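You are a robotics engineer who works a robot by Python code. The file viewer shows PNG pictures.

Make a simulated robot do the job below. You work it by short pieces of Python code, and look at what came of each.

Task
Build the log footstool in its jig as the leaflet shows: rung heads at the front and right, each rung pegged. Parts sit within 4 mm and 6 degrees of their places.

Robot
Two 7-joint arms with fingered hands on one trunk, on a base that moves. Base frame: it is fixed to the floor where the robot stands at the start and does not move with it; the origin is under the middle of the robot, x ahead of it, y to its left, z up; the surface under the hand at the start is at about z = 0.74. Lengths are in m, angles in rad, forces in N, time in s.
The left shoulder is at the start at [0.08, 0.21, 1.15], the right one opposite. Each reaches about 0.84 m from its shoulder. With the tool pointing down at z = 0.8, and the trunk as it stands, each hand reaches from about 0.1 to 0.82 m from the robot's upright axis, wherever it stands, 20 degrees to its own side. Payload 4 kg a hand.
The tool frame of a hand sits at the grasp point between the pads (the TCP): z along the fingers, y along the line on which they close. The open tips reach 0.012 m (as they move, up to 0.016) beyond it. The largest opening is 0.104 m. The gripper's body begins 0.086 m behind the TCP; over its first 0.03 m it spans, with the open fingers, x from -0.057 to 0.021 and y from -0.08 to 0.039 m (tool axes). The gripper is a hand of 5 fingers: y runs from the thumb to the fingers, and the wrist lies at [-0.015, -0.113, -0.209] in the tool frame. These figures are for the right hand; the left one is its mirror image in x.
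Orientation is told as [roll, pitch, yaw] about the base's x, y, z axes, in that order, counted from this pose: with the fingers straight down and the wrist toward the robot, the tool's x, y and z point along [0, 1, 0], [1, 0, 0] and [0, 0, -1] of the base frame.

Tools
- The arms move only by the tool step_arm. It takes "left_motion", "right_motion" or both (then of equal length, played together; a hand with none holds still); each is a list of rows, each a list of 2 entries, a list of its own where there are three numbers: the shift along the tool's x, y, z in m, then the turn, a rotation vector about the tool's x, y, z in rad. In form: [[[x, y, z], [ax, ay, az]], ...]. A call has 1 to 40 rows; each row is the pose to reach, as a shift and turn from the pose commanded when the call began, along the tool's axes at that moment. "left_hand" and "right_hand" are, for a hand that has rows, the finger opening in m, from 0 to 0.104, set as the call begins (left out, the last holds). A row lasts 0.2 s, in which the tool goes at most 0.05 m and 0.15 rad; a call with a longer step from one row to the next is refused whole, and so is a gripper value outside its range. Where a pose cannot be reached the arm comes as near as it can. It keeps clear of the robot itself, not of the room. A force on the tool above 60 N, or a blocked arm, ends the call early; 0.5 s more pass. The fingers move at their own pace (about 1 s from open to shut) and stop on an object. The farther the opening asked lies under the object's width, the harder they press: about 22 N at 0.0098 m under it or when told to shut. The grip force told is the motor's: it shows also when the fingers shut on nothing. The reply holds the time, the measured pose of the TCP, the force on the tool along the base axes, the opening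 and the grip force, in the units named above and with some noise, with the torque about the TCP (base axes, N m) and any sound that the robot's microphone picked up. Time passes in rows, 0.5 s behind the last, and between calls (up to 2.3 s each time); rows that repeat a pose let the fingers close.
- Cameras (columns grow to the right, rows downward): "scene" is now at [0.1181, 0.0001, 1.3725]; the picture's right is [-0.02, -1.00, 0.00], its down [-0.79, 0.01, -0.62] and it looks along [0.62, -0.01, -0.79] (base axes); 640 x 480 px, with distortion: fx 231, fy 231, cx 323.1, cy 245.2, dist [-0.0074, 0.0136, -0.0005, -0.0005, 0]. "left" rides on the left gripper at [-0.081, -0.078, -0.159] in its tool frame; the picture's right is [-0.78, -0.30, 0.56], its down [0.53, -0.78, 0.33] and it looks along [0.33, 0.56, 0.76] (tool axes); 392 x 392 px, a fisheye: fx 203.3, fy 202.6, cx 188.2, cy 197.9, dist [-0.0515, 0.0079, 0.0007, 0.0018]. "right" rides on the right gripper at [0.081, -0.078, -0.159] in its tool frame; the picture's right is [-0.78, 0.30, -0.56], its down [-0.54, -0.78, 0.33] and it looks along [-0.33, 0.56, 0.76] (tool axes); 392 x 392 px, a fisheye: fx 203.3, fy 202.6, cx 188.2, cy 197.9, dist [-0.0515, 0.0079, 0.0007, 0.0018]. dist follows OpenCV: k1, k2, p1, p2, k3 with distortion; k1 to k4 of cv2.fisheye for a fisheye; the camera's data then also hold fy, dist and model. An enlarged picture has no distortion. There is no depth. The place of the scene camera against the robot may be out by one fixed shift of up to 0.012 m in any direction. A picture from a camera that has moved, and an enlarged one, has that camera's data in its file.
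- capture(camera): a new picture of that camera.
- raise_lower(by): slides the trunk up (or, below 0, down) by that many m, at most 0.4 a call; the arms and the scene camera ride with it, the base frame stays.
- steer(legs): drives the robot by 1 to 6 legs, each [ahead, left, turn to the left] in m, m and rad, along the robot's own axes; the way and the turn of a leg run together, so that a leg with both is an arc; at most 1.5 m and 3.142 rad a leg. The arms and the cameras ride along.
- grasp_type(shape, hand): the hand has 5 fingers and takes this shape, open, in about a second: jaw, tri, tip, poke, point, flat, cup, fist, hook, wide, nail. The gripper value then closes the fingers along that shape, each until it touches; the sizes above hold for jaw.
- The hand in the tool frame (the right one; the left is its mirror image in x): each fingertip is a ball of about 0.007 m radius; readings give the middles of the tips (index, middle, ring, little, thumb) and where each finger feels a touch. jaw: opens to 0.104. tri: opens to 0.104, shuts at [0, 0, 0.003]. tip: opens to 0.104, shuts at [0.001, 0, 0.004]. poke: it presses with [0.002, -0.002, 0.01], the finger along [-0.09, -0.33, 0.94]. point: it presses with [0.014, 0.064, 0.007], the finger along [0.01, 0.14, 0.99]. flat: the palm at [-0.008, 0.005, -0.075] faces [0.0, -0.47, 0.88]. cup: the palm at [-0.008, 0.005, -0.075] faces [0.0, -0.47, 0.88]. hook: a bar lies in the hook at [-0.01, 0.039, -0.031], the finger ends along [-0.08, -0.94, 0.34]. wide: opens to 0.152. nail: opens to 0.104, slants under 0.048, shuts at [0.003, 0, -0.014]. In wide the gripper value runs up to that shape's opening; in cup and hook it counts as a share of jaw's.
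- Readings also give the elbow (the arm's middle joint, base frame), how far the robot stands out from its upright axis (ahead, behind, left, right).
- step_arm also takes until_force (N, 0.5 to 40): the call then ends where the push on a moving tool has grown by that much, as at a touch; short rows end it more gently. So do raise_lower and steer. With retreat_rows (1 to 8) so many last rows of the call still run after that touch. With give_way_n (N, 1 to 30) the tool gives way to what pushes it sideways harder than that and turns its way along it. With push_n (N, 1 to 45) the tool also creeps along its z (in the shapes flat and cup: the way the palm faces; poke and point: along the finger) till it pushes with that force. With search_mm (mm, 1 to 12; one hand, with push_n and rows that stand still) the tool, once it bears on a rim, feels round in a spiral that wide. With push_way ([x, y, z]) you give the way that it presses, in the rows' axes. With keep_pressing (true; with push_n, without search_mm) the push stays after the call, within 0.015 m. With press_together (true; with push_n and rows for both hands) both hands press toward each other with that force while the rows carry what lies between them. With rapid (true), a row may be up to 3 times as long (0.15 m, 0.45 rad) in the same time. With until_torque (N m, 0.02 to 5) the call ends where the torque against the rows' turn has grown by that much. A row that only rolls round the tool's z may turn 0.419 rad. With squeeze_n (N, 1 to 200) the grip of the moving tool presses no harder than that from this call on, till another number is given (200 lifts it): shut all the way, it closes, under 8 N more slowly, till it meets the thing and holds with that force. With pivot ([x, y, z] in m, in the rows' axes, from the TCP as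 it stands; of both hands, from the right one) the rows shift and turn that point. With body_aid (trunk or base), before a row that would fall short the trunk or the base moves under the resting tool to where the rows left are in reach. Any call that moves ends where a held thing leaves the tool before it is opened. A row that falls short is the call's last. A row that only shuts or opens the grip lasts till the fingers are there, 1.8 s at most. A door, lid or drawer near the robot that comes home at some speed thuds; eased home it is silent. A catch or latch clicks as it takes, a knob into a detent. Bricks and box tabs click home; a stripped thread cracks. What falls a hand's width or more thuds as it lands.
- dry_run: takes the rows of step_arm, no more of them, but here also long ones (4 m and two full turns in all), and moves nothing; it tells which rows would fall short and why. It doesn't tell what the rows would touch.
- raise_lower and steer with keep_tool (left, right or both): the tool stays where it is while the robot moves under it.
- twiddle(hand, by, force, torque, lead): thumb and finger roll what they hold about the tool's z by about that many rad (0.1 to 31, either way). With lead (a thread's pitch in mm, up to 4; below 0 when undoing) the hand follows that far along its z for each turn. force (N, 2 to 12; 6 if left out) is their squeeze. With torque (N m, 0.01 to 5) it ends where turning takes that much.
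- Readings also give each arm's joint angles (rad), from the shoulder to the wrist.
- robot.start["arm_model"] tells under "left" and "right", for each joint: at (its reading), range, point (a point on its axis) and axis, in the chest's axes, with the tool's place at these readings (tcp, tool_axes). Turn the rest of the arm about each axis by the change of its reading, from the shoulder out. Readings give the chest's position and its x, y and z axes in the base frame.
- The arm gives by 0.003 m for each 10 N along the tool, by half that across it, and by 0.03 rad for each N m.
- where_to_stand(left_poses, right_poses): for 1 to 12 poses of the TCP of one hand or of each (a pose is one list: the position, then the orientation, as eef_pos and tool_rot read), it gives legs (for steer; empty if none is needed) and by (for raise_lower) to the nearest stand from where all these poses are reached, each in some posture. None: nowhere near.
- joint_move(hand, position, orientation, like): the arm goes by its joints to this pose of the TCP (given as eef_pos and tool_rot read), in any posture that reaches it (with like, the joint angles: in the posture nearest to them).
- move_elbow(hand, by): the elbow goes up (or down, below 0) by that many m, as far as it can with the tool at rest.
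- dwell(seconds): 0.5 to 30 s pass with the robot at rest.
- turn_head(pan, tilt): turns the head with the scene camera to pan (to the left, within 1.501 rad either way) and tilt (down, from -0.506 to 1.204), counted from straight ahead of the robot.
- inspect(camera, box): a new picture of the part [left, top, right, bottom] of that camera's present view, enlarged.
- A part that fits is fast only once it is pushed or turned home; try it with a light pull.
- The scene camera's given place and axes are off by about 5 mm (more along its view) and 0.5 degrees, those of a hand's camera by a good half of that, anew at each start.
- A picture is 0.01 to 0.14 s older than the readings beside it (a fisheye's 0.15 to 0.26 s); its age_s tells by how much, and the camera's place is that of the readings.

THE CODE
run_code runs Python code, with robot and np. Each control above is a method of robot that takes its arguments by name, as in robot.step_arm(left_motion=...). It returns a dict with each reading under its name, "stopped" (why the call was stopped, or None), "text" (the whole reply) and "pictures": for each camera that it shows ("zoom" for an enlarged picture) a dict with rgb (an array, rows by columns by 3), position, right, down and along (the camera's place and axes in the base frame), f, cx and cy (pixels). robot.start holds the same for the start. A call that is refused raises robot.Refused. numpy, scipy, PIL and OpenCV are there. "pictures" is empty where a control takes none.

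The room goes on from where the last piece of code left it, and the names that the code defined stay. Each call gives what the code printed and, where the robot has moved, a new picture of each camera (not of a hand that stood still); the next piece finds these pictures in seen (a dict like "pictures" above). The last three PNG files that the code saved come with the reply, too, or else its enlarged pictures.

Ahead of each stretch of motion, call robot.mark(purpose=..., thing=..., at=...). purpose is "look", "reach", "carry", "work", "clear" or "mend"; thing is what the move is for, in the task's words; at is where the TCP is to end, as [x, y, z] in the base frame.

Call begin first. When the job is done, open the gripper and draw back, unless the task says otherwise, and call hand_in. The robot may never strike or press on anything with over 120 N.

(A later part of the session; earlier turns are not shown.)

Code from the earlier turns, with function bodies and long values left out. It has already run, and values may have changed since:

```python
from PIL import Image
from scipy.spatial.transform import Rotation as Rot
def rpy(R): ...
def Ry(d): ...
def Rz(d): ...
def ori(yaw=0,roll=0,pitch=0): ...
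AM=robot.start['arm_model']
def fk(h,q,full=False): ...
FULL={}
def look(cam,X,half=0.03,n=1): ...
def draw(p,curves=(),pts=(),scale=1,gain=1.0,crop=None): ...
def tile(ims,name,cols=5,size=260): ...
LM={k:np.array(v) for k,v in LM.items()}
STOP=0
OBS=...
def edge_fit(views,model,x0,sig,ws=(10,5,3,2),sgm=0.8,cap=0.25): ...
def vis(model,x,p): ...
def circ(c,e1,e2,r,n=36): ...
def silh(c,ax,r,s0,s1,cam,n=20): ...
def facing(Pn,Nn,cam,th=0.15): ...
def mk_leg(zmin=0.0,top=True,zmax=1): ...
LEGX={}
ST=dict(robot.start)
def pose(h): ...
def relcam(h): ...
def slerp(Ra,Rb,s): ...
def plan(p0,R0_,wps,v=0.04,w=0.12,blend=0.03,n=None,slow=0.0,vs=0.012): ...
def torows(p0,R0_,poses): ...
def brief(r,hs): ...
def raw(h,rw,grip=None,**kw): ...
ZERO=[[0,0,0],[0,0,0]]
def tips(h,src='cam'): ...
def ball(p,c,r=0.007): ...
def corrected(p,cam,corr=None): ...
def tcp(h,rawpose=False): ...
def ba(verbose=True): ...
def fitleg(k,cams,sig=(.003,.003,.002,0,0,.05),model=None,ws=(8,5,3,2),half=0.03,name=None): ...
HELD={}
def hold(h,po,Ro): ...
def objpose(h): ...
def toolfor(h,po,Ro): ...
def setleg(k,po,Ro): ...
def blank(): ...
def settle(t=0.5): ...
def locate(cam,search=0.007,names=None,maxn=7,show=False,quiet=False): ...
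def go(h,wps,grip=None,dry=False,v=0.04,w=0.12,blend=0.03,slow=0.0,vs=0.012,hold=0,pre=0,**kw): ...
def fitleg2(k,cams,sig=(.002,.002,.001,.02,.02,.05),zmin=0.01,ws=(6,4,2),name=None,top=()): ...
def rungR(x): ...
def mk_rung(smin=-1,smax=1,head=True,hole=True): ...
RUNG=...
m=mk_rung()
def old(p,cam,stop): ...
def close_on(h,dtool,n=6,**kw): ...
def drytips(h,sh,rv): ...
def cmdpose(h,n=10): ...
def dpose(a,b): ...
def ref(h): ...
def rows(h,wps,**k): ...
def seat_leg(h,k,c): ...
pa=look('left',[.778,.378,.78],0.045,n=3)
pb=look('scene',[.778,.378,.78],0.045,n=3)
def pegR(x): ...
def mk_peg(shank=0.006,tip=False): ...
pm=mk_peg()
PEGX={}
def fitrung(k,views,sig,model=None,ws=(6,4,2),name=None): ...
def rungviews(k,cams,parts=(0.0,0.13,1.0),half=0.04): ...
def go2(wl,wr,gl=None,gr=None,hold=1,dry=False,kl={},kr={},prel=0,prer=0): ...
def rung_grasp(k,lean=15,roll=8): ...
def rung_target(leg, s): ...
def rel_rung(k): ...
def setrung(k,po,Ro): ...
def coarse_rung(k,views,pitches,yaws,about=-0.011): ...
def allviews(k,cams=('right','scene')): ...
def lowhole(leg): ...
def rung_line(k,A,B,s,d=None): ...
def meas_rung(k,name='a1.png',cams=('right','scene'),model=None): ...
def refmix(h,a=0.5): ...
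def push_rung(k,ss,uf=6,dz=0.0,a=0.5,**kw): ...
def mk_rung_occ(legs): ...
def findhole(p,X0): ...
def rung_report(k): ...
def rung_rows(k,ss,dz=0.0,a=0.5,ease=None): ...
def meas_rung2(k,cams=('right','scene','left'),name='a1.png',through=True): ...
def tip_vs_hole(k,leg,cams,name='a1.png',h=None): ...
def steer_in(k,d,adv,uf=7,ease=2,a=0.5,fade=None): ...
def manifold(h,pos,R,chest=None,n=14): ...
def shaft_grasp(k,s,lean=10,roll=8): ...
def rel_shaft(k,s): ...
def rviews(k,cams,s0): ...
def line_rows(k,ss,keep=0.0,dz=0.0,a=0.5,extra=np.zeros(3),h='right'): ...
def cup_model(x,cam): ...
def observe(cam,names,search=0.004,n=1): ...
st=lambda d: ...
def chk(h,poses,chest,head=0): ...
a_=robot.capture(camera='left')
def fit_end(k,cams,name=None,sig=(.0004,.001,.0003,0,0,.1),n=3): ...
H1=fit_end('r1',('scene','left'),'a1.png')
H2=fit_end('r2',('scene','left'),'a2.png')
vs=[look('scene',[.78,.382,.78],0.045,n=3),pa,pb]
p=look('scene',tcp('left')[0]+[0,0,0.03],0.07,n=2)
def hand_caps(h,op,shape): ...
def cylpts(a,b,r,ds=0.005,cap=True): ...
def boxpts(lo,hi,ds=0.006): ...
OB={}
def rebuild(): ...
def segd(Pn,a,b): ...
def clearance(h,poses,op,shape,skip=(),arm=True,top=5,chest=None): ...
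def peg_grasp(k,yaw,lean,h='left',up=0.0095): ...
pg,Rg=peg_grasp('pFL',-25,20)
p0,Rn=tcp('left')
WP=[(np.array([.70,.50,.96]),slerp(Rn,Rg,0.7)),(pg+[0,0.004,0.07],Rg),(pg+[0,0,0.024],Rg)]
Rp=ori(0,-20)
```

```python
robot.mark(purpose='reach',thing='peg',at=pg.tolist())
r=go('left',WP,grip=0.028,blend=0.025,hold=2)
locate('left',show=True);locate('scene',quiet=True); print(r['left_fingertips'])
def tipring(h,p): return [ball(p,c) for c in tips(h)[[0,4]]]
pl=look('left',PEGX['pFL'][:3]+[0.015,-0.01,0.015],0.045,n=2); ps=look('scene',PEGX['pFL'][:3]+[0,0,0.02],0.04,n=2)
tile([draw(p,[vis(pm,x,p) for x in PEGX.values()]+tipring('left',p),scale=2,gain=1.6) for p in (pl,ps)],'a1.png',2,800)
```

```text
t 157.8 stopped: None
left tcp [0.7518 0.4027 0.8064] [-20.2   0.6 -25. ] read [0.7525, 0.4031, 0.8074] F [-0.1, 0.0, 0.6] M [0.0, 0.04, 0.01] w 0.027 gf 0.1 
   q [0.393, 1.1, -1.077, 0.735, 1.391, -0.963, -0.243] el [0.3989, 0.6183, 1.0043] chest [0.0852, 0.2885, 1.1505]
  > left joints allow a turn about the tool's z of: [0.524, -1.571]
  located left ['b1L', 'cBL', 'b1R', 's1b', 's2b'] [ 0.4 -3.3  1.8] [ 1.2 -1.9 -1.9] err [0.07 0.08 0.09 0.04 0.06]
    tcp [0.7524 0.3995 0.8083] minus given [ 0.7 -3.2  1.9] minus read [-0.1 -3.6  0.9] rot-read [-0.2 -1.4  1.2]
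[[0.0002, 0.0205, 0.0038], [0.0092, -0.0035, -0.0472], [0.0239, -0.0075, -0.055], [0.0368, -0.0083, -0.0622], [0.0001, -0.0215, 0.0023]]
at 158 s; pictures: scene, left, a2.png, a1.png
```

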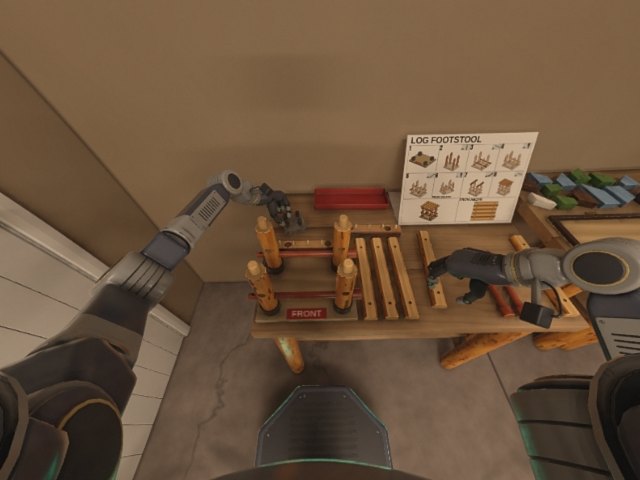

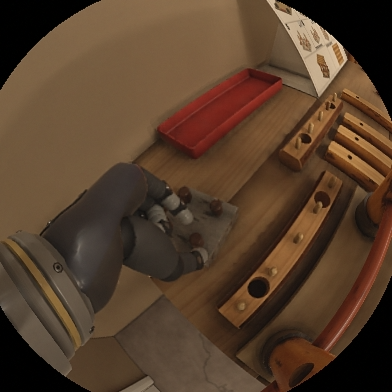

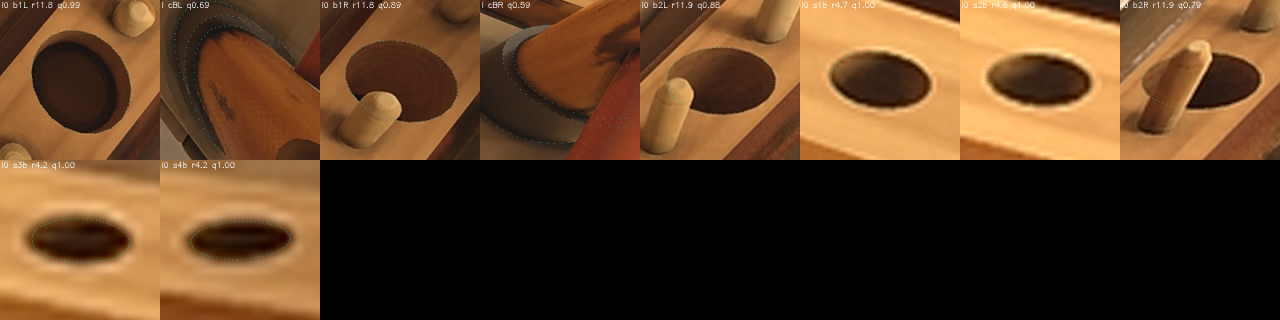

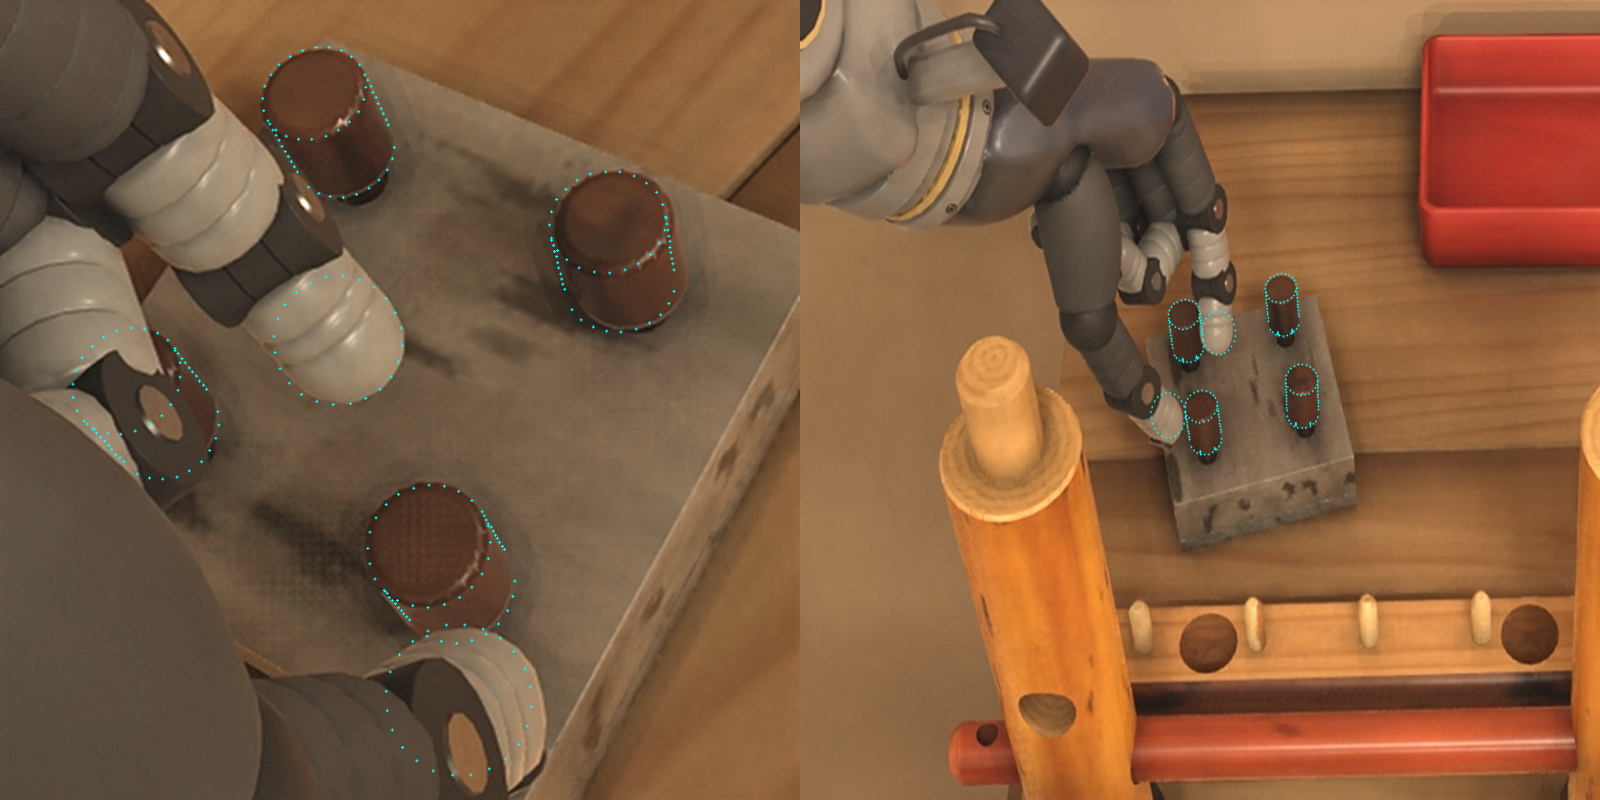

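```python
def fitpeg(k,cams,sig=(.001,.001,.001,.03,.03),model=None,name=None,h='left',ws=(8,4,2),n=2,half=0.022):
    model=model or pm; x0=PEGX[k]; T=tips(h)[[0,4]]; Rt=tcp(h)[1]
    blockers=[(T[0],T[0]+Rt@[0,.018,-.012],0.0078),(T[1],T[1]+Rt@[0,-.008,-.02],0.0092),(T[1]+Rt@[0,-.008,-.02],T[1]+Rt@[0,-.02,-.05],0.0115)]
    def mm(x,cam):
        Pn,Tn,Wm=model(x,cam); Wm=Wm.copy(); d=Pn-cam; L=np.linalg.norm(d,axis=1); d=d/L[:,None]
        for a,b,r_ in blockers:
            for s in np.linspace(0,1,6):
                c=a+(b-a)*s-cam; t=d@c; Wm*=~((np.linalg.norm(c-d*t[:,None],axis=1)<r_)&(t<L+0.003))
        return Pn,Tn,Wm
    vs=[v for v in [look(c_,x0[:3]-pegR(x0)[:,2]*0.004,half,n=n) for c_ in cams] if v is not None]
    sig=list(sig)+[0]*(9-len(sig)); x,q=edge_fit(vs,mm,x0,sig,ws=ws); PEGX[k]=x
    print(k,x[:3],'tilt',np.degrees(x[3:5]).round(1),'q',q, x[5:] if any(sig[5:]) else '')
    if name: tile([draw(p,[vis(mm,x,p)],scale=2,gain=1.7) for p in vs],name,len(vs),600)
    return x
x=fitpeg('pFL',('left','scene'))
pg,Rg=peg_grasp('pFL',-25,20); p0,Rn=refmix('left',0.7)
r=raw('left',torows(p0,Rn,[(pg+[0,0,dz],Rg) for dz in (0.019,0.012,0.006,0.002,0,0,0)]))
locate('left',quiet=True);locate('scene',quiet=True)
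x=fitpeg('pFL',('left','scene'),name='a1.png')
def peg_in_tool(k,h='left'):
    p,R=tcp(h); x=PEGX[k]; d=R.T@(x[:3]+pegR(x)[:,2]*0.0095-p)-[0,-0.0007,0.0033]; print('pinch point off (tool) mm',(d*1000).round(1)); return d
d=peg_in_tool('pFL')
```

```text
pFL [0.7539 0.3986 0.7723] tilt [ 2.1 -0.9] q 0.72 
t 159.3 stopped: None
left tcp [0.755  0.4033 0.7822] [-19.9   0.3 -25. ] read [0.7543, 0.4029, 0.7818] F [-0.8, -0.6, 0.1] M [0.01, 0.01, -0.02] w 0.027 gf 0.0 
   q [0.368, 1.066, -1.059, 0.677, 1.396, -0.922, -0.309] el [0.3971, 0.6063, 0.9978] chest [0.0852, 0.2885, 1.1505]
  > left joints allow a turn about the tool's z of: [0.349, -1.571]
pFL [0.7535 0.3984 0.7726] tilt [ 1.2 -1.9] q 0.67 
pinch point off (tool) mm [-1.8  1.3 -1. ]
at 159 s; pictures: scene, left, a1.png
```

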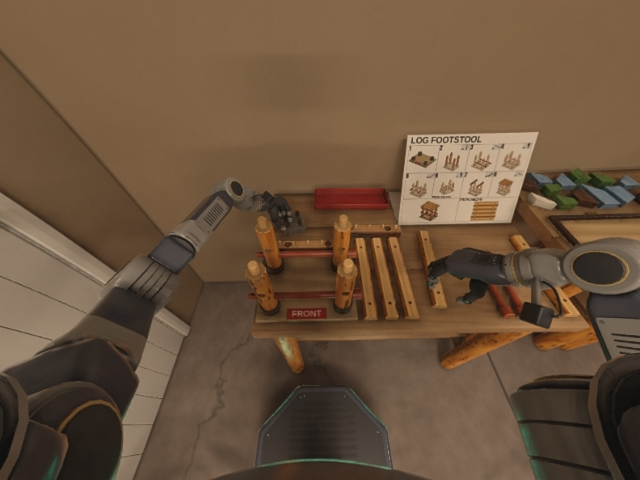

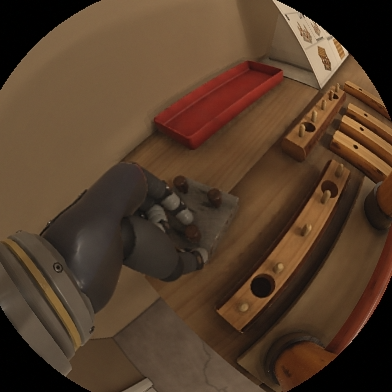

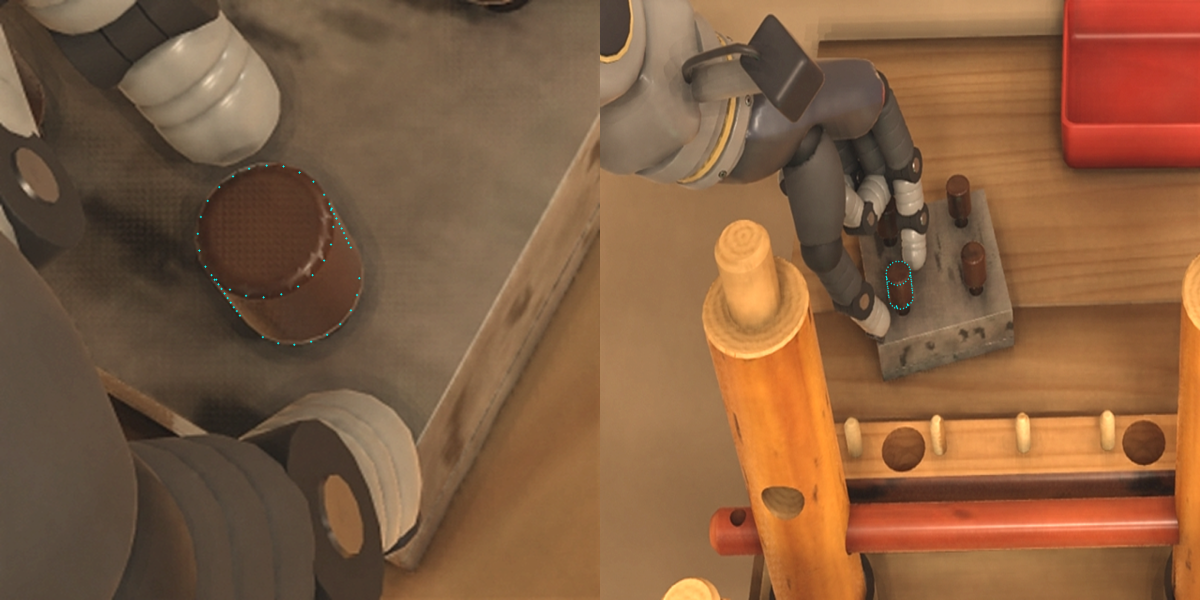

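```python
tr=dpose(tcp('left'),ref('left'))[0]/1000; R=tcp('left')[1]; dd=d+R.T@tr*0.6; print(tr,dd)
r=raw('left',[[list(map(float,dd)),[0,0,0]]]*2)
r=raw('left',[ZERO],grip=0.0,squeeze_n=12)
locate('left',quiet=True);locate('scene',quiet=True)
x=fitpeg('pFL',('left','scene'),sig=(.001,.001,.001,.05,.05),name='a1.png'); d=peg_in_tool('pFL'); print(r['left_fingertips'])
```

```text
[-0.0012  0.0003 -0.0023] [-0.0014  0.0005  0.0003]
t 159.9 stopped: None
left tcp [0.755  0.4007 0.7828] [-19.9   0.3 -25.1] read [0.7549, 0.3993, 0.7835] F [-0.8, 0.8, -0.2] M [-0.01, -0.02, 0.0] w 0.027 gf 0.1 
   q [0.365, 1.066, -1.059, 0.677, 1.395, -0.92, -0.302] el [0.3981, 0.6064, 0.9944] chest [0.0852, 0.2885, 1.1505]
  > left joints allow a turn about the tool's z of: [0.349, -1.571]
t 161.4 stopped: None
left tcp [0.755  0.4008 0.7828] [-19.9   0.3 -25.1] read [0.7549, 0.3994, 0.7835] F [-0.1, 0.9, 0.0] M [0.0, 0.01, 0.0] w 0.0095 gf 12.2 
   q [0.365, 1.066, -1.059, 0.677, 1.395, -0.92, -0.302] el [0.3981, 0.6064, 0.9944] chest [0.0852, 0.2885, 1.1505]
  > left_touch: [[-0.0016, 0.007, 0.0036], -, -, -, [0.0002, -0.0073, 0.003]]
  > left joints allow a turn about the tool's z of: [0.349, -1.571]
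pFL [0.7533 0.3982 0.7734] tilt [-1.8 -2.1] q 0.78 
pinch point off (tool) mm [-0.2 -0.  -1.5]
[[-0.0008, 0.0115, 0.0036], [0.0092, -0.0028, -0.0526], [0.0246, -0.0073, -0.0602], [0.0362, -0.008, -0.0666], [0.0004, -0.0125, 0.003]]
at 161 s; pictures: scene, left, a1.png
```

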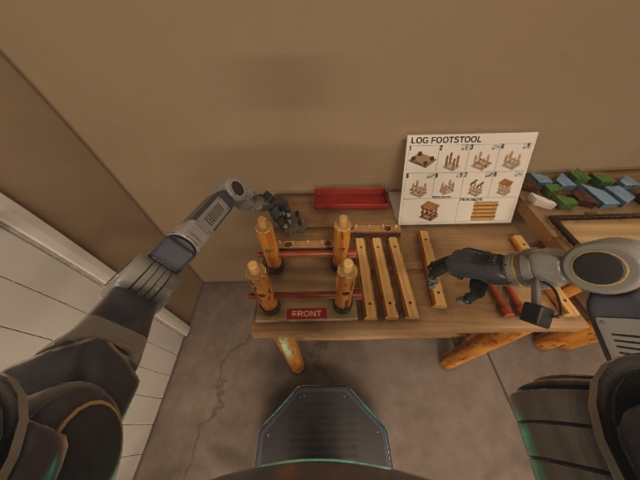

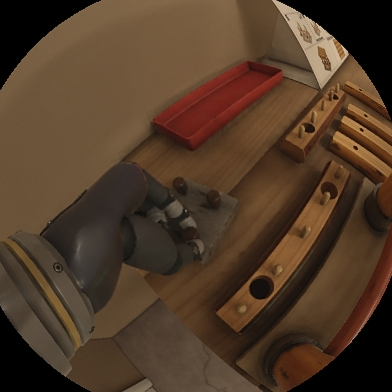

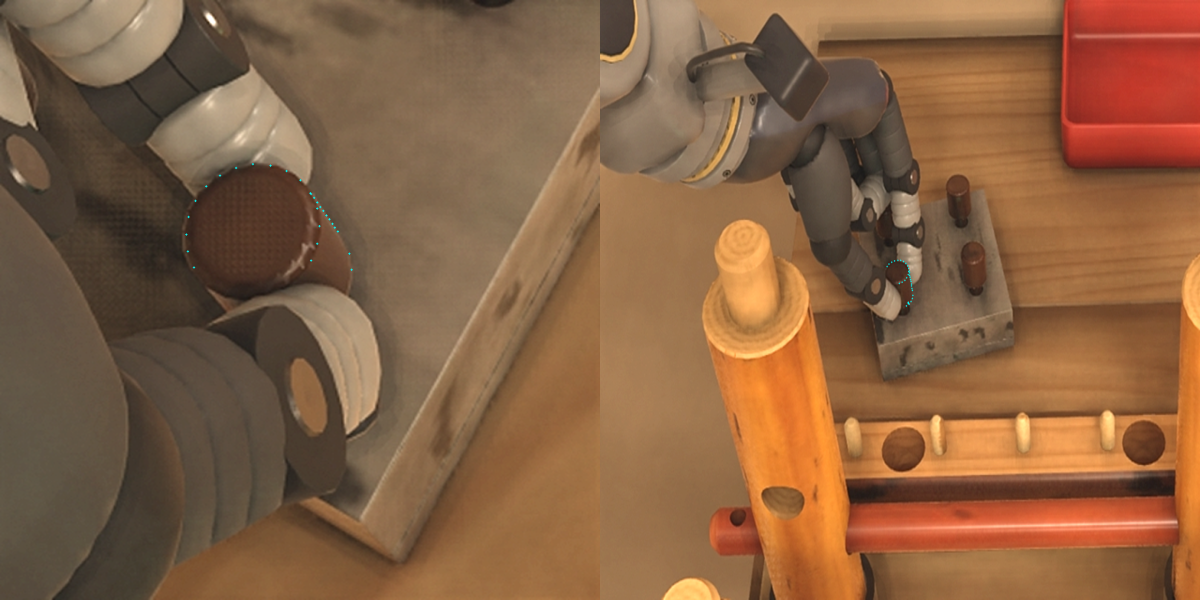

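```python
def setpeg(k,po,Ro):
    ez=Ro[:,2]; rv=np.cross([0,0,1],ez); s=np.linalg.norm(rv); rv=rv/(s+1e-12)*np.arcsin(min(s,1)); PEGX[k][:5]=np.r_[po,rv[:2]]
def peg_tool(h,k,po,yaw):
    """tool pose that stands the held peg upright with its head's underside at po"""
    t,Rr=HELD[h]; R0y=tcp(h)[1]; R0y=Rz(yaw-np.degrees(rpy(R0y)[2]))@R0y; ez=R0y@Rr[:,2]; rv=np.cross(ez,[0,0,1]); R=Rot.from_rotvec(rv/(np.linalg.norm(rv)+1e-12)*np.arcsin(min(1,np.linalg.norm(rv)))).as_matrix()@R0y
    return np.array(po)-R@t,R
x=PEGX['pFL']; hold('left',x[:3],np.eye(3)); p0,Rn=tcp('left')
a0=peg_tool('left','pFL',H1+[0,0.002,0.040],0)
WP=[(p0+[0,0,0.06],Rn),(a0[0]+[0.05,0.03,0.008],a0[1]),a0]
clearance('left',plan(p0,Rn,WP,blend=0.022),0.01,'tip',skip=('pFL',)); go('left',WP,dry=True)
robot.mark(purpose='carry',thing='peg',at=(a0[0]-[0,0,0.04]).tolist())
r=go('left',WP,blend=0.022,v=0.03,hold=2)
locate('left',show=True);locate('scene',quiet=True)
setpeg('pFL',*objpose('left'))
ps=look('scene',PEGX['pFL'][:3]-[0,0,0.015],0.03,n=4); pl=look('left',PEGX['pFL'][:3]-[0,0,0.01],0.03,n=2)
pmS=mk_peg(shank=0.025)
tile([draw(p,[vis(pmS,PEGX['pFL'],p)],pts=[H1],scale=3,gain=1.7) for p in (pl,ps)],'a1.png',2,900)
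```

```text
clear: [('leg1', 6, 'thumbtip', 9), ('pBL', 13, 'finger0', 0), ('block', 17, 'tip0', 0), ('pBR', 21, 'finger0', 0), ('pFR', 22, 'tip0', 0)] of 10 ('q', array([ 1.08,  0.89, -1.33,  1.86,  0.84, -1.23,  0.69]), 'el', array([0.26, 0.71, 0.96]))
9 rows; every row is in reach
t 164.2 stopped: None
left tcp [0.5925 0.4584 0.8835] [-20.2   0.2   0.2] read [0.5933, 0.4589, 0.8836] F [0.7, 0.3, -0.3] M [0.02, 0.02, -0.02] w 0.0095 gf 12.3 
   q [1.066, 0.88, -1.312, 1.857, 0.826, -1.234, 0.693] el [0.2555, 0.7075, 0.9564] chest [0.0834, 0.289, 1.1495]
  > left_touch: [[-0.0004, 0.0077, 0.0042], -, -, -, [-0.0006, -0.0072, 0.0027]]
  > left joints allow a turn about the tool's z of: [3.316, -2.443]
  located left ['cFL', 'cBL', 'cFR', 'b1R', 's1b', 'b2L'] [-1.   0.9 -0.7] [-3.5 -4.4 -0.1] err [0.39 0.26 0.32 0.3  0.12 0.13]
    tcp [0.5922 0.4587 0.883 ] minus given [-0.2  0.3 -0.5] minus read [-1.1 -0.2 -0.6] rot-read [-5.3 -5.7  0.2]
at 164 s; pictures: scene, left, a2.png, a1.png
```

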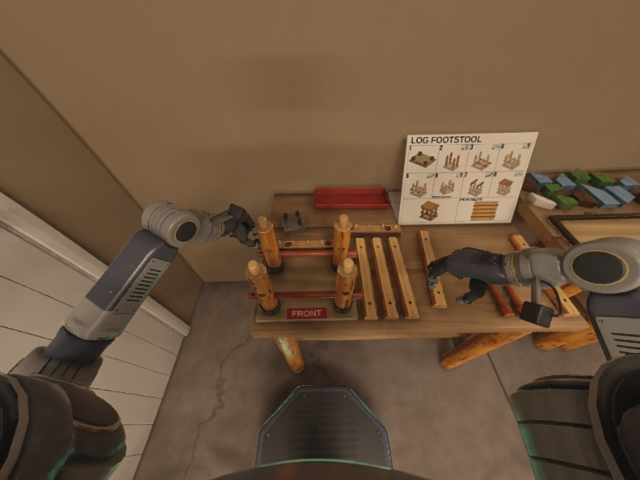

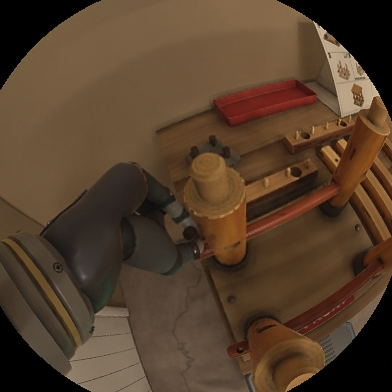

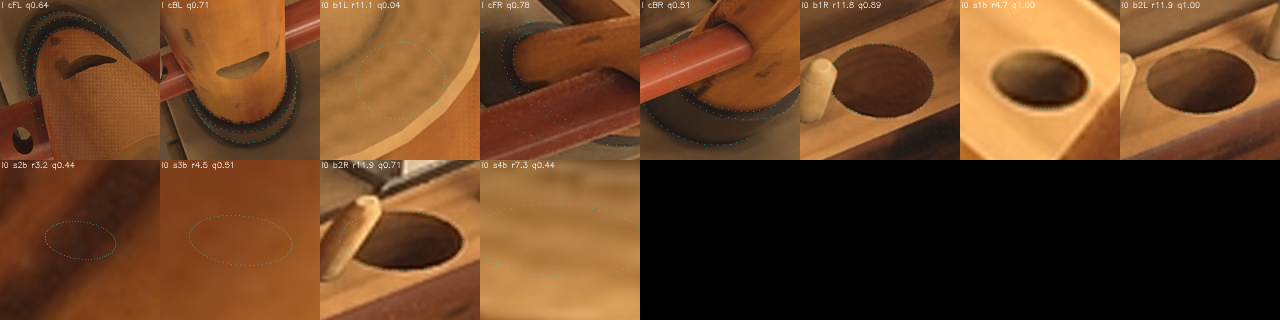

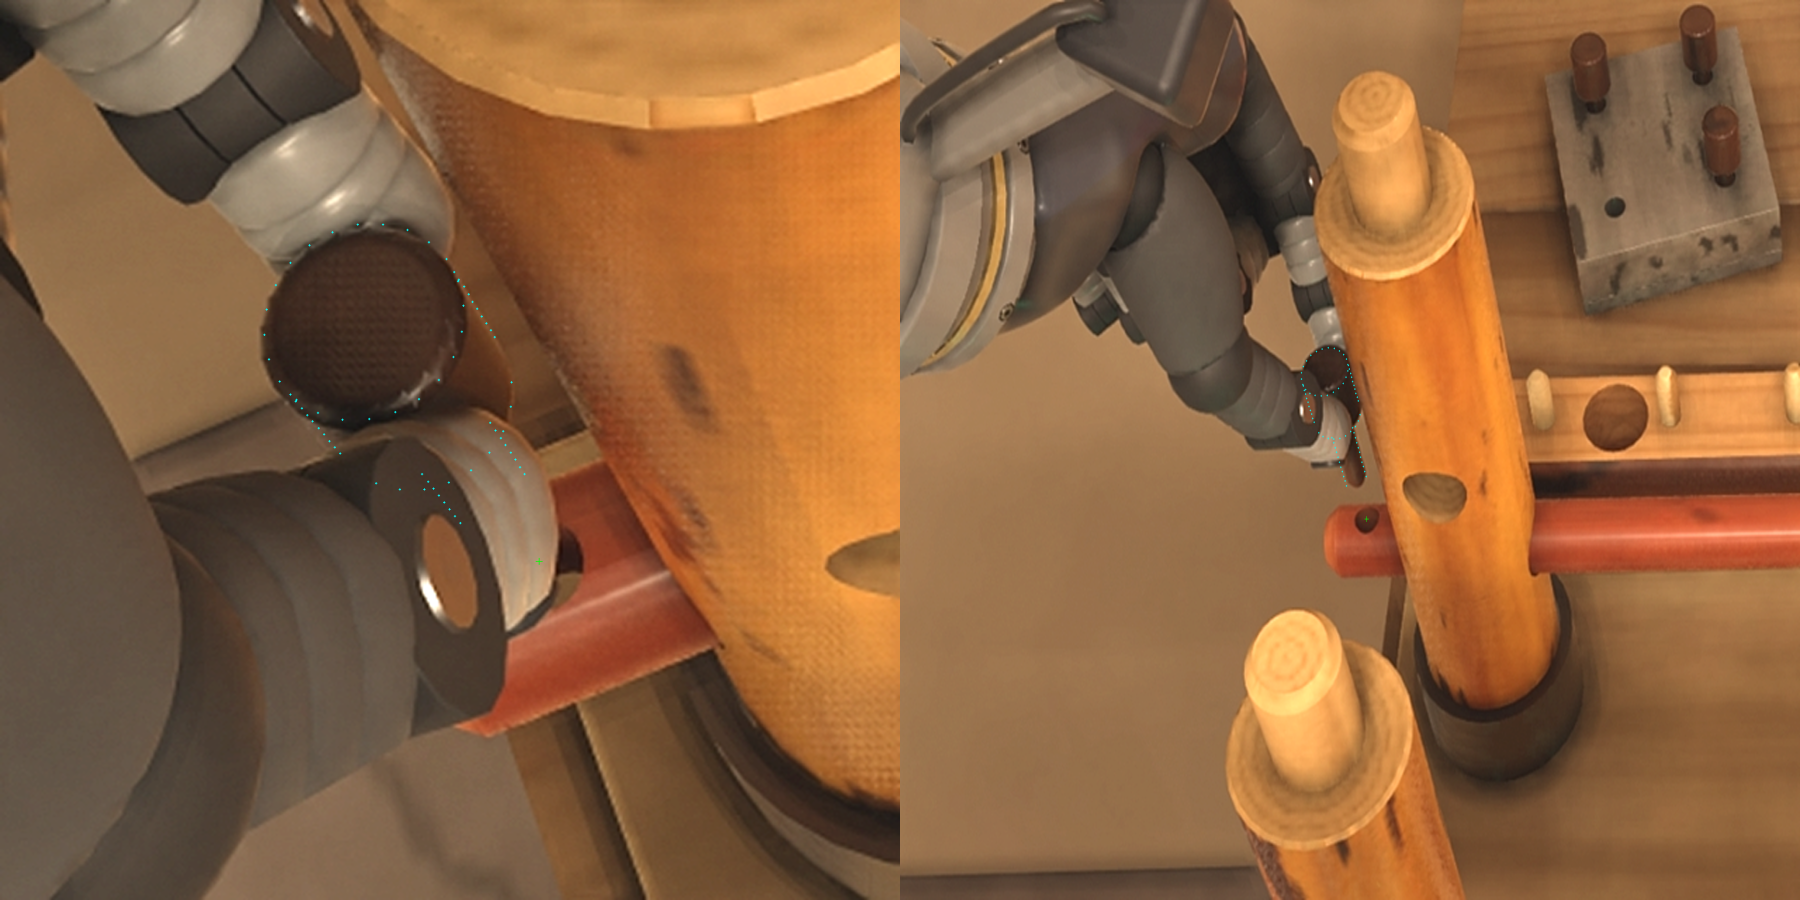

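```python
def peg_full(x,cam):
    b=x[:3];ex,ey,ez=pegR(x).T;Rh,H,rs,Ls=x[5:9];out=[]
    out.append(silh(b,ez,Rh,0.0015,H-0.0015,cam,12))
    Pn,T,D=circ(b,ex,ey,Rh,32); out.append((Pn,T,facing(Pn,D,cam,0.1)))
    Pn,T,D=circ(b+(H-0.0006)*ez,ex,ey,Rh,48); out.append((Pn,T,1-facing(Pn,D,cam,-0.05)))
    v=cam-b; hid=(Rh-rs*0.3)*abs(v@ez)/np.linalg.norm(v-(v@ez)*ez)
    s=silh(b,ez,rs,-Ls+0.003,-0.001,cam,24); out.append((s[0],s[1],s[2]*((s[0]-b)@ez<-hid)))
    Pn,T,D=circ(b-(Ls-0.0012)*ez,ex,ey,rs-0.0004,24); vv=v-(v@ez)*ez; vv/=np.linalg.norm(vv); out.append((Pn,T,(D@vv>0.3)*1.0))
    return [np.concatenate([o[i] for o in out]) for i in range(3)]
def align_view(p,legk,rk,h='left',show=None,extra=None):
    """shift this picture's camera so that the nearby leg and rung end fit their known places"""
    lx=LEGX[legk]; rx=RUNG[rk]; occ=mk_rung_occ(list(LEGX)); lm=mk_leg(zmin=0.035); T=tips(h)[[0,4]]; Rt=tcp(h)[1]; pc=objpose(h)[0]
    blk=[(T[0],T[0]+Rt@[0,.018,-.012],0.009),(T[1],T[1]+Rt@[0,-.008,-.02],0.0105),(T[1]+Rt@[0,-.008,-.02],T[1]+Rt@[0,-.02,-.05],0.013),(pc,pc+[0,0,.016],0.008),(pc,pc-[0,0,.027],0.004)]
    def mm(d,cam):
        a=lm(lx,cam);b=occ(rx,cam); ex=rungR(rx)[:,0]; e=silh(rx[:3],ex,rx[7],rx[6]-0.017,rx[6]-0.0042,cam,10)
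        Pn=np.vstack([a[0],b[0],e[0]]);Tn=np.vstack([a[1],b[1],e[1]]);Wm=np.r_[a[2],b[2]*((b[0]-rx[:3])@ex>rx[6]-0.03),e[2]]
        dd=Pn-cam; L=np.linalg.norm(dd,axis=1); dd=dd/L[:,None]
        for a_,b_,r_ in blk:
            for s in np.linspace(0,1,6):
                c=a_+(b_-a_)*s-cam; t=dd@c; Wm=Wm*~((np.linalg.norm(c-dd*t[:,None],axis=1)<r_)&(t<L))
        return Pn+d,Tn,Wm
    d,q=edge_fit([p],mm,np.zeros(3),[.001,.001,.0005],ws=(8,4,2)); q_=dict(p); q_['position']=p['position']-d
    print('  view',p['cam'],'offset mm',(d*1000).round(2),'q',q)
    return q_,vis(mm,np.zeros(3),q_)
def peg_vs_hole(k,legk,rk,cams=('left','scene'),h='left',sig=(.001,.001,.001,.03,.03),name='a1.png'):
    rx=RUNG[rk]; H=rx[:3]+rungR(rx)@[rx[10],0,0.009]; vs=[];cs=[]
    for c_ in cams:
        p=look(c_,(PEGX[k][:3]+H)/2+[0,0,0.004],0.03,n=3)
        if p is not None: a,b=align_view(p,legk,rk,h); vs.append(a);cs.append(b)
    T=tips(h)[[0,4]]; Rt=tcp(h)[1]; blk=[(T[0],T[0]+Rt@[0,.018,-.012],0.0072),(T[1],T[1]+Rt@[0,-.008,-.02],0.0095),(T[1]+Rt@[0,-.008,-.02],T[1]+Rt@[0,-.02,-.05],0.0115)]; lc=LEGX[legk][:3]
    def mm(x,cam):
        Pn,Tn,Wm=peg_full(x,cam); d=Pn-cam; L=np.linalg.norm(d,axis=1); d=d/L[:,None]
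        for a,b,r_ in blk:
            for s in np.linspace(0,1,6):
                c=a+(b-a)*s-cam; t=d@c; Wm=Wm*~((np.linalg.norm(c-d*t[:,None],axis=1)<r_)&(t<L+0.001))
        t=np.clip(((lc[:2]-cam[:2])*d[:,:2]).sum(1)/(d[:,:2]**2).sum(1),0,L); t=np.maximum(t,np.minimum((lc[2]+0.187-cam[2])/d[:,2],L)); Q=cam+d*t[:,None]
        return Pn,Tn,Wm*(np.linalg.norm(Q[:,:2]-lc[:2],axis=1)>0.0226)*(Pn[:,2]>H[2]+0.0003)
    x,q=edge_fit(vs,mm,PEGX[k],list(sig)+[0]*(9-len(sig)),ws=(6,4,2)); PEGX[k]=x; tip=x[:3]-pegR(x)[:,2]*x[8]
    print(k,'head',((x[:3]-H)*1000).round(2),'TIP-HOLE',((tip-H)*1000).round(2),'tilt',np.degrees(x[3:5]).round(1),'dims',x[5:],'q',q)
    if name: tile([draw(p,[vis(mm,x,p),c],scale=3,gain=1.7) for p,c in zip(vs,cs)],name,len(vs),850)
    return x,tip-H
for k in PEGX: PEGX[k][8]=0.027
x,d=peg_vs_hole('pFL','leg1','r1',sig=(.001,.001,.001,.03,.02,0,0,.0005,.003))
print(dpose(tcp('left'),ref('left')))
```

```text
view left offset mm [ 0.36  1.22 -0.85] q 0.57
  view scene offset mm [ 0.48  0.98 -1.2 ] q 0.77
pFL head [ 1.04 -0.15 39.87] TIP-HOLE [ 2.44 -0.45 12.47] tilt [-0.6 -2.9] dims [0.0069 0.016  0.003  0.0274] q 0.76
(array([ 1.9, -1.3, -0.7]), array([-3.6,  1.2,  3.4]))
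at 164 s; pictures: scene, a1.png
```

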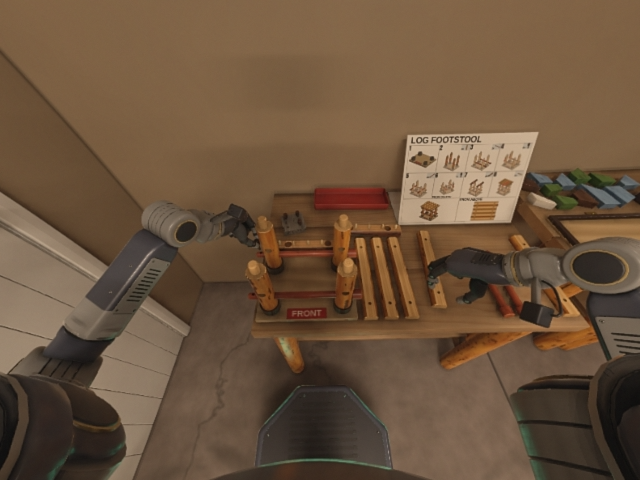

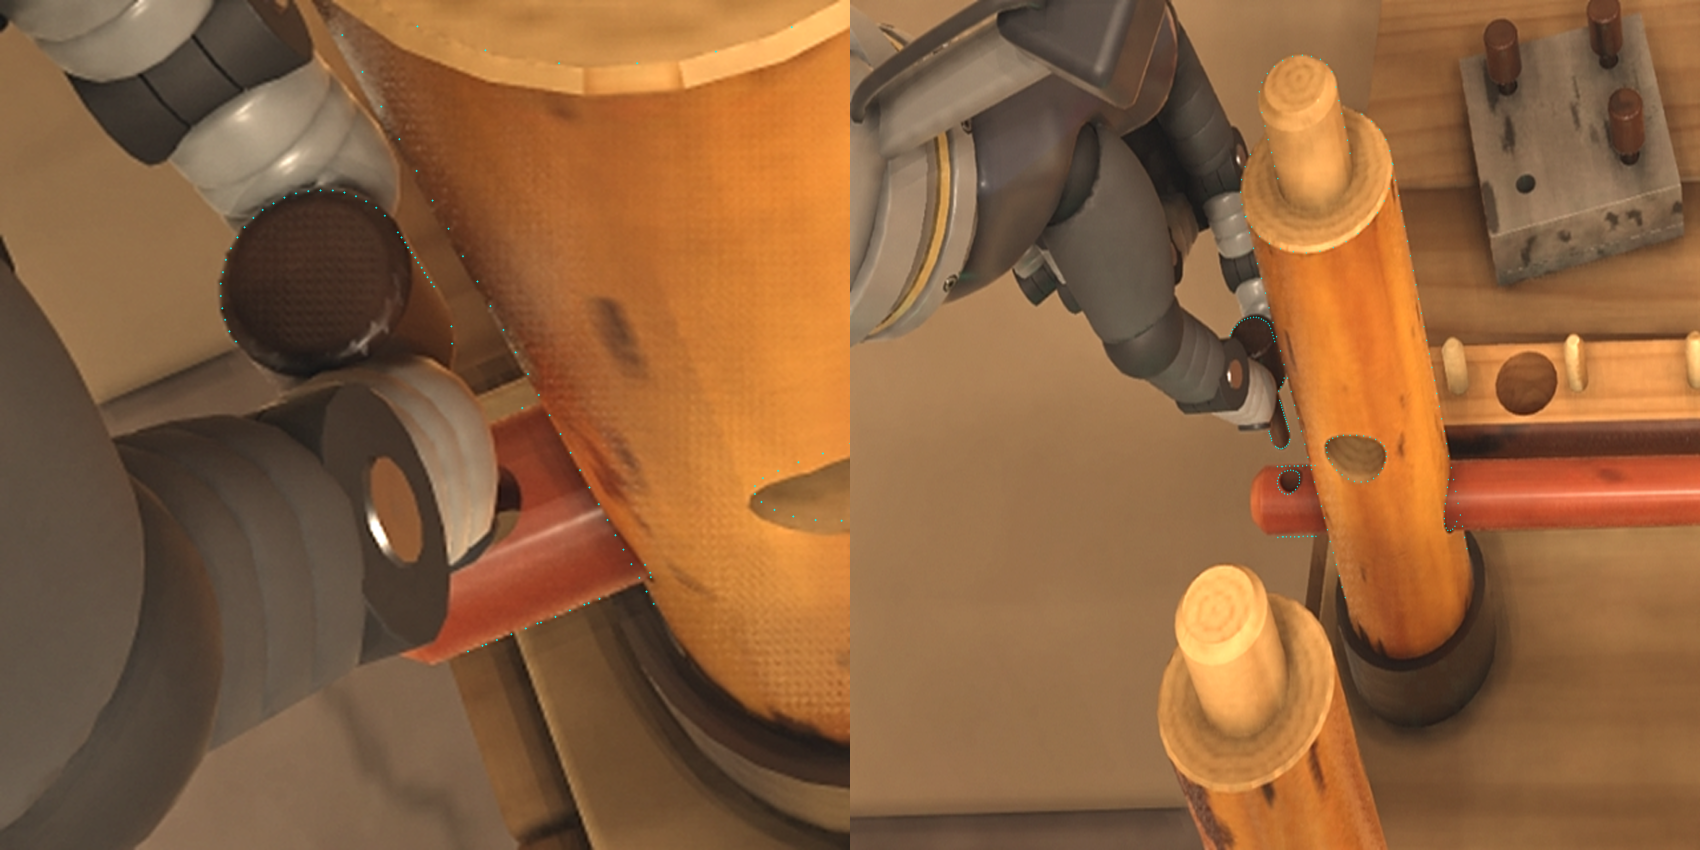

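```python
def refit_legs(cams=('scene',)):
    for k,cup in (('leg1','cBL'),('leg2','cFL'),('leg3','cBR'),('leg4','cFR')):
        LEGX[k][:5]=np.r_[LM[cup][:2],0.7576,0,0]
        x0=LEGX[k].copy(); vs=[v for v in [look(c_,[x0[:3]+[0,0,.04],x0[:3]+[0,0,.21]],0.025,n=2) for c_ in cams] if v is not None]
        x,q=edge_fit(vs,mk_leg(zmin=0.035),x0,[.0004,.0004,.0002,.004,.004,.02]+[0]*7,ws=(6,4,2)); LEGX[k]=x
        print(k,'off cup',((x[:3]-LM[cup])*1000).round(1),'tilt',np.degrees(x[3:5]).round(2),'yaw',np.degrees(x[5]).round(1),q)
refit_legs()
setpeg('pFL',*objpose('left')); PEGX['pFL'][7:9]=[.003,.0275]
x,d=peg_vs_hole('pFL','leg1','r1',sig=(.001,.001,.001,.03,.02,0,0,0,.002))
```

```text
leg1 off cup [ -0.5   0.2 -26.5] tilt [ 0.03 -0.01] yaw -1.0 0.91
leg2 off cup [  0.2  -0.3 -26.5] tilt [ 0.05 -0.06] yaw -0.4 0.83
leg3 off cup [ -0.1   0.5 -26.5] tilt [-0.01 -0.04] yaw -0.7 0.87
leg4 off cup [ -0.2   0.3 -26.5] tilt [-0.03 -0.01] yaw 0.0 0.89
  view left offset mm [-0.02  0.42  0.54] q 0.56
  view scene offset mm [ 0.08 -0.04 -0.16] q 0.85
pFL head [ 0.98  0.62 39.56] TIP-HOLE [ 2.61  0.52 11.74] tilt [-0.2 -3.4] dims [0.0069 0.016  0.003  0.0279] q 0.78
at 164 s; pictures: a1.png
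```

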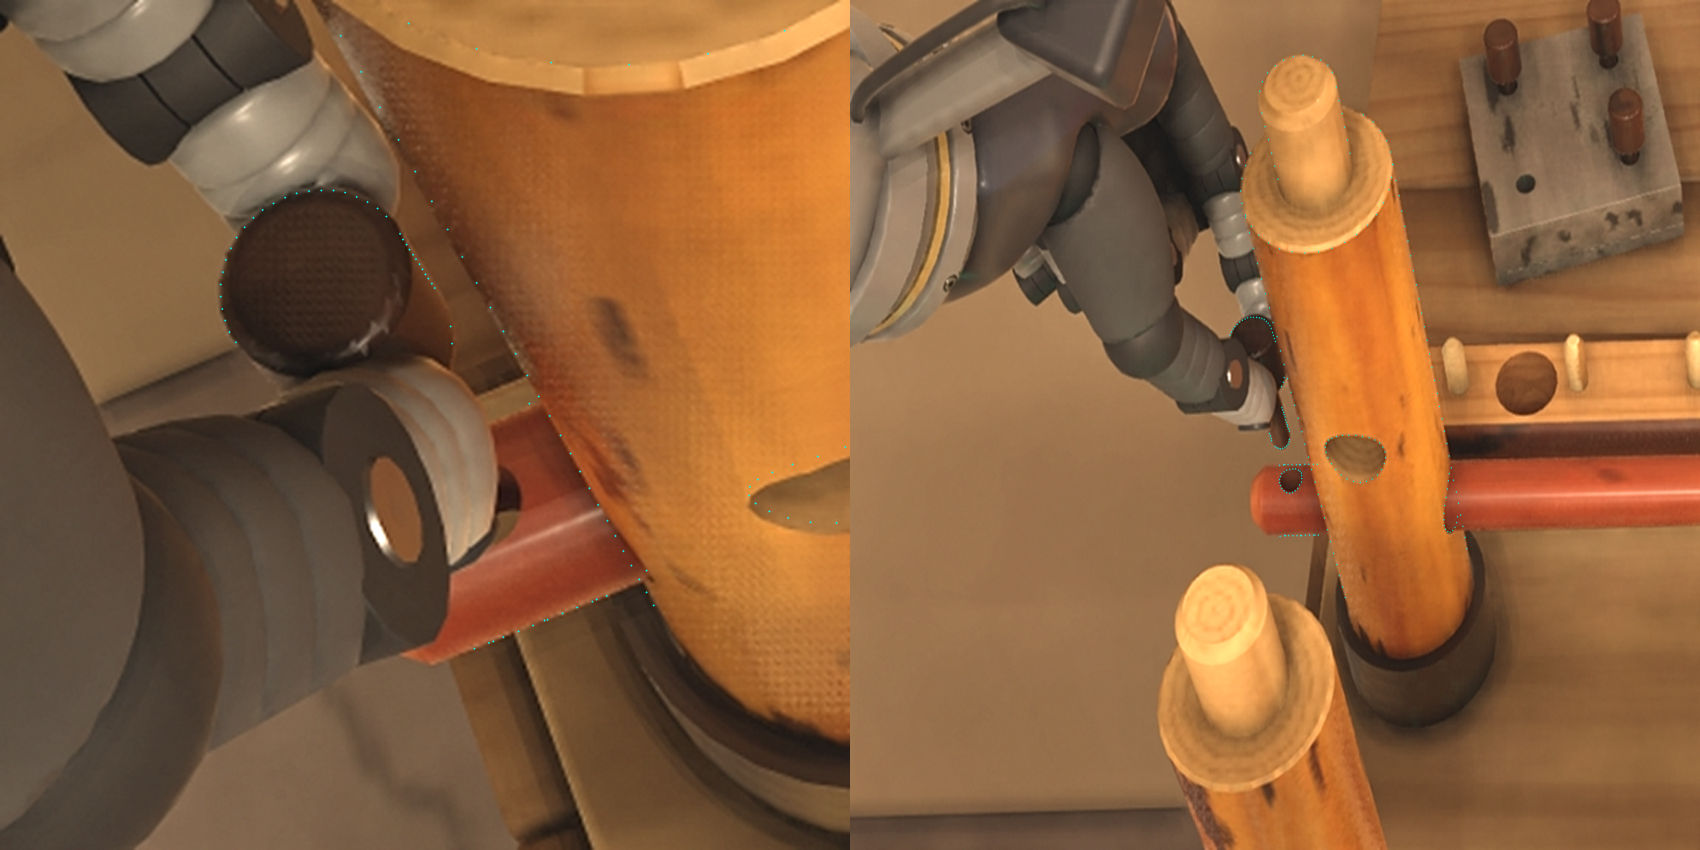

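```python
def holetop(rk): rx=RUNG[rk]; return rx[:3]+rungR(rx)@[rx[10],0,0.009]
def peg_move(k,rk,gaps,h='left',a=0.7,tilt=1.0,**kw):
    """put the peg's tip on the hole's axis at each of these heights over the hole"""
    x=PEGX[k]; H=holetop(rk); ax=rungR(RUNG[rk])[:,2]; ax=ax*0.7+np.array([0,0,0.3]); ax/=np.linalg.norm(ax); ez=pegR(x)[:,2]; tip=x[:3]-ez*x[8]
    Q=Rot.from_rotvec(np.cross(ez,ax)*tilt).as_matrix(); p,R=tcp(h); p0,Rn=refmix(h,a)
    ps=[(H+ax*g+Q@(p-tip),Q@R) for g in gaps]
    hold(h,x[:3],pegR(x)); return raw(h,torows(p0,Rn,ps),**kw)
PEGX['pFL'][8]=0.028
r=peg_move('pFL','r1',[0.009,0.005,0.002,0.002,0.002],tilt=0.85)
locate('left',quiet=True);locate('scene',quiet=True); setpeg('pFL',*objpose('left'))
x,d=peg_vs_hole('pFL','leg1','r1',sig=(.001,.001,.001,.02,.015)); print(dpose(tcp('left'),ref('left')))
```

```text
t 165.3 stopped: None
left tcp [0.5921 0.4572 0.8749] [-20.1   3.2   0.2] read [0.5922, 0.4579, 0.8747] F [0.0, 0.6, -0.4] M [-0.01, 0.0, 0.01] w 0.0102 gf 12.0 
   q [1.042, 0.902, -1.319, 1.817, 0.86, -1.25, 0.705] el [0.2647, 0.7088, 0.9581] chest [0.084, 0.289, 1.1494]
  > left_touch: [[-0.001, 0.0067, 0.0037], -, -, -, [-0.0015, -0.0064, 0.0038]]
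  > left joints allow a turn about the tool's z of: [3.316, -2.618]
  view left offset mm [-1.47  0.69  4.34] q 0.45
  view scene offset mm [ 0.43  0.09 -0.44] q 0.84
pFL head [-1.85 -2.47 33.85] TIP-HOLE [-3.45 -2.38  5.9 ] tilt [0.2 3.3] dims [0.0069 0.016  0.003  0.028 ] q 0.92
(array([ 0.2, -0.8,  0.5]), array([-2.4, -0.2, -0.4]))
at 165 s; pictures: scene, left, a1.png
```

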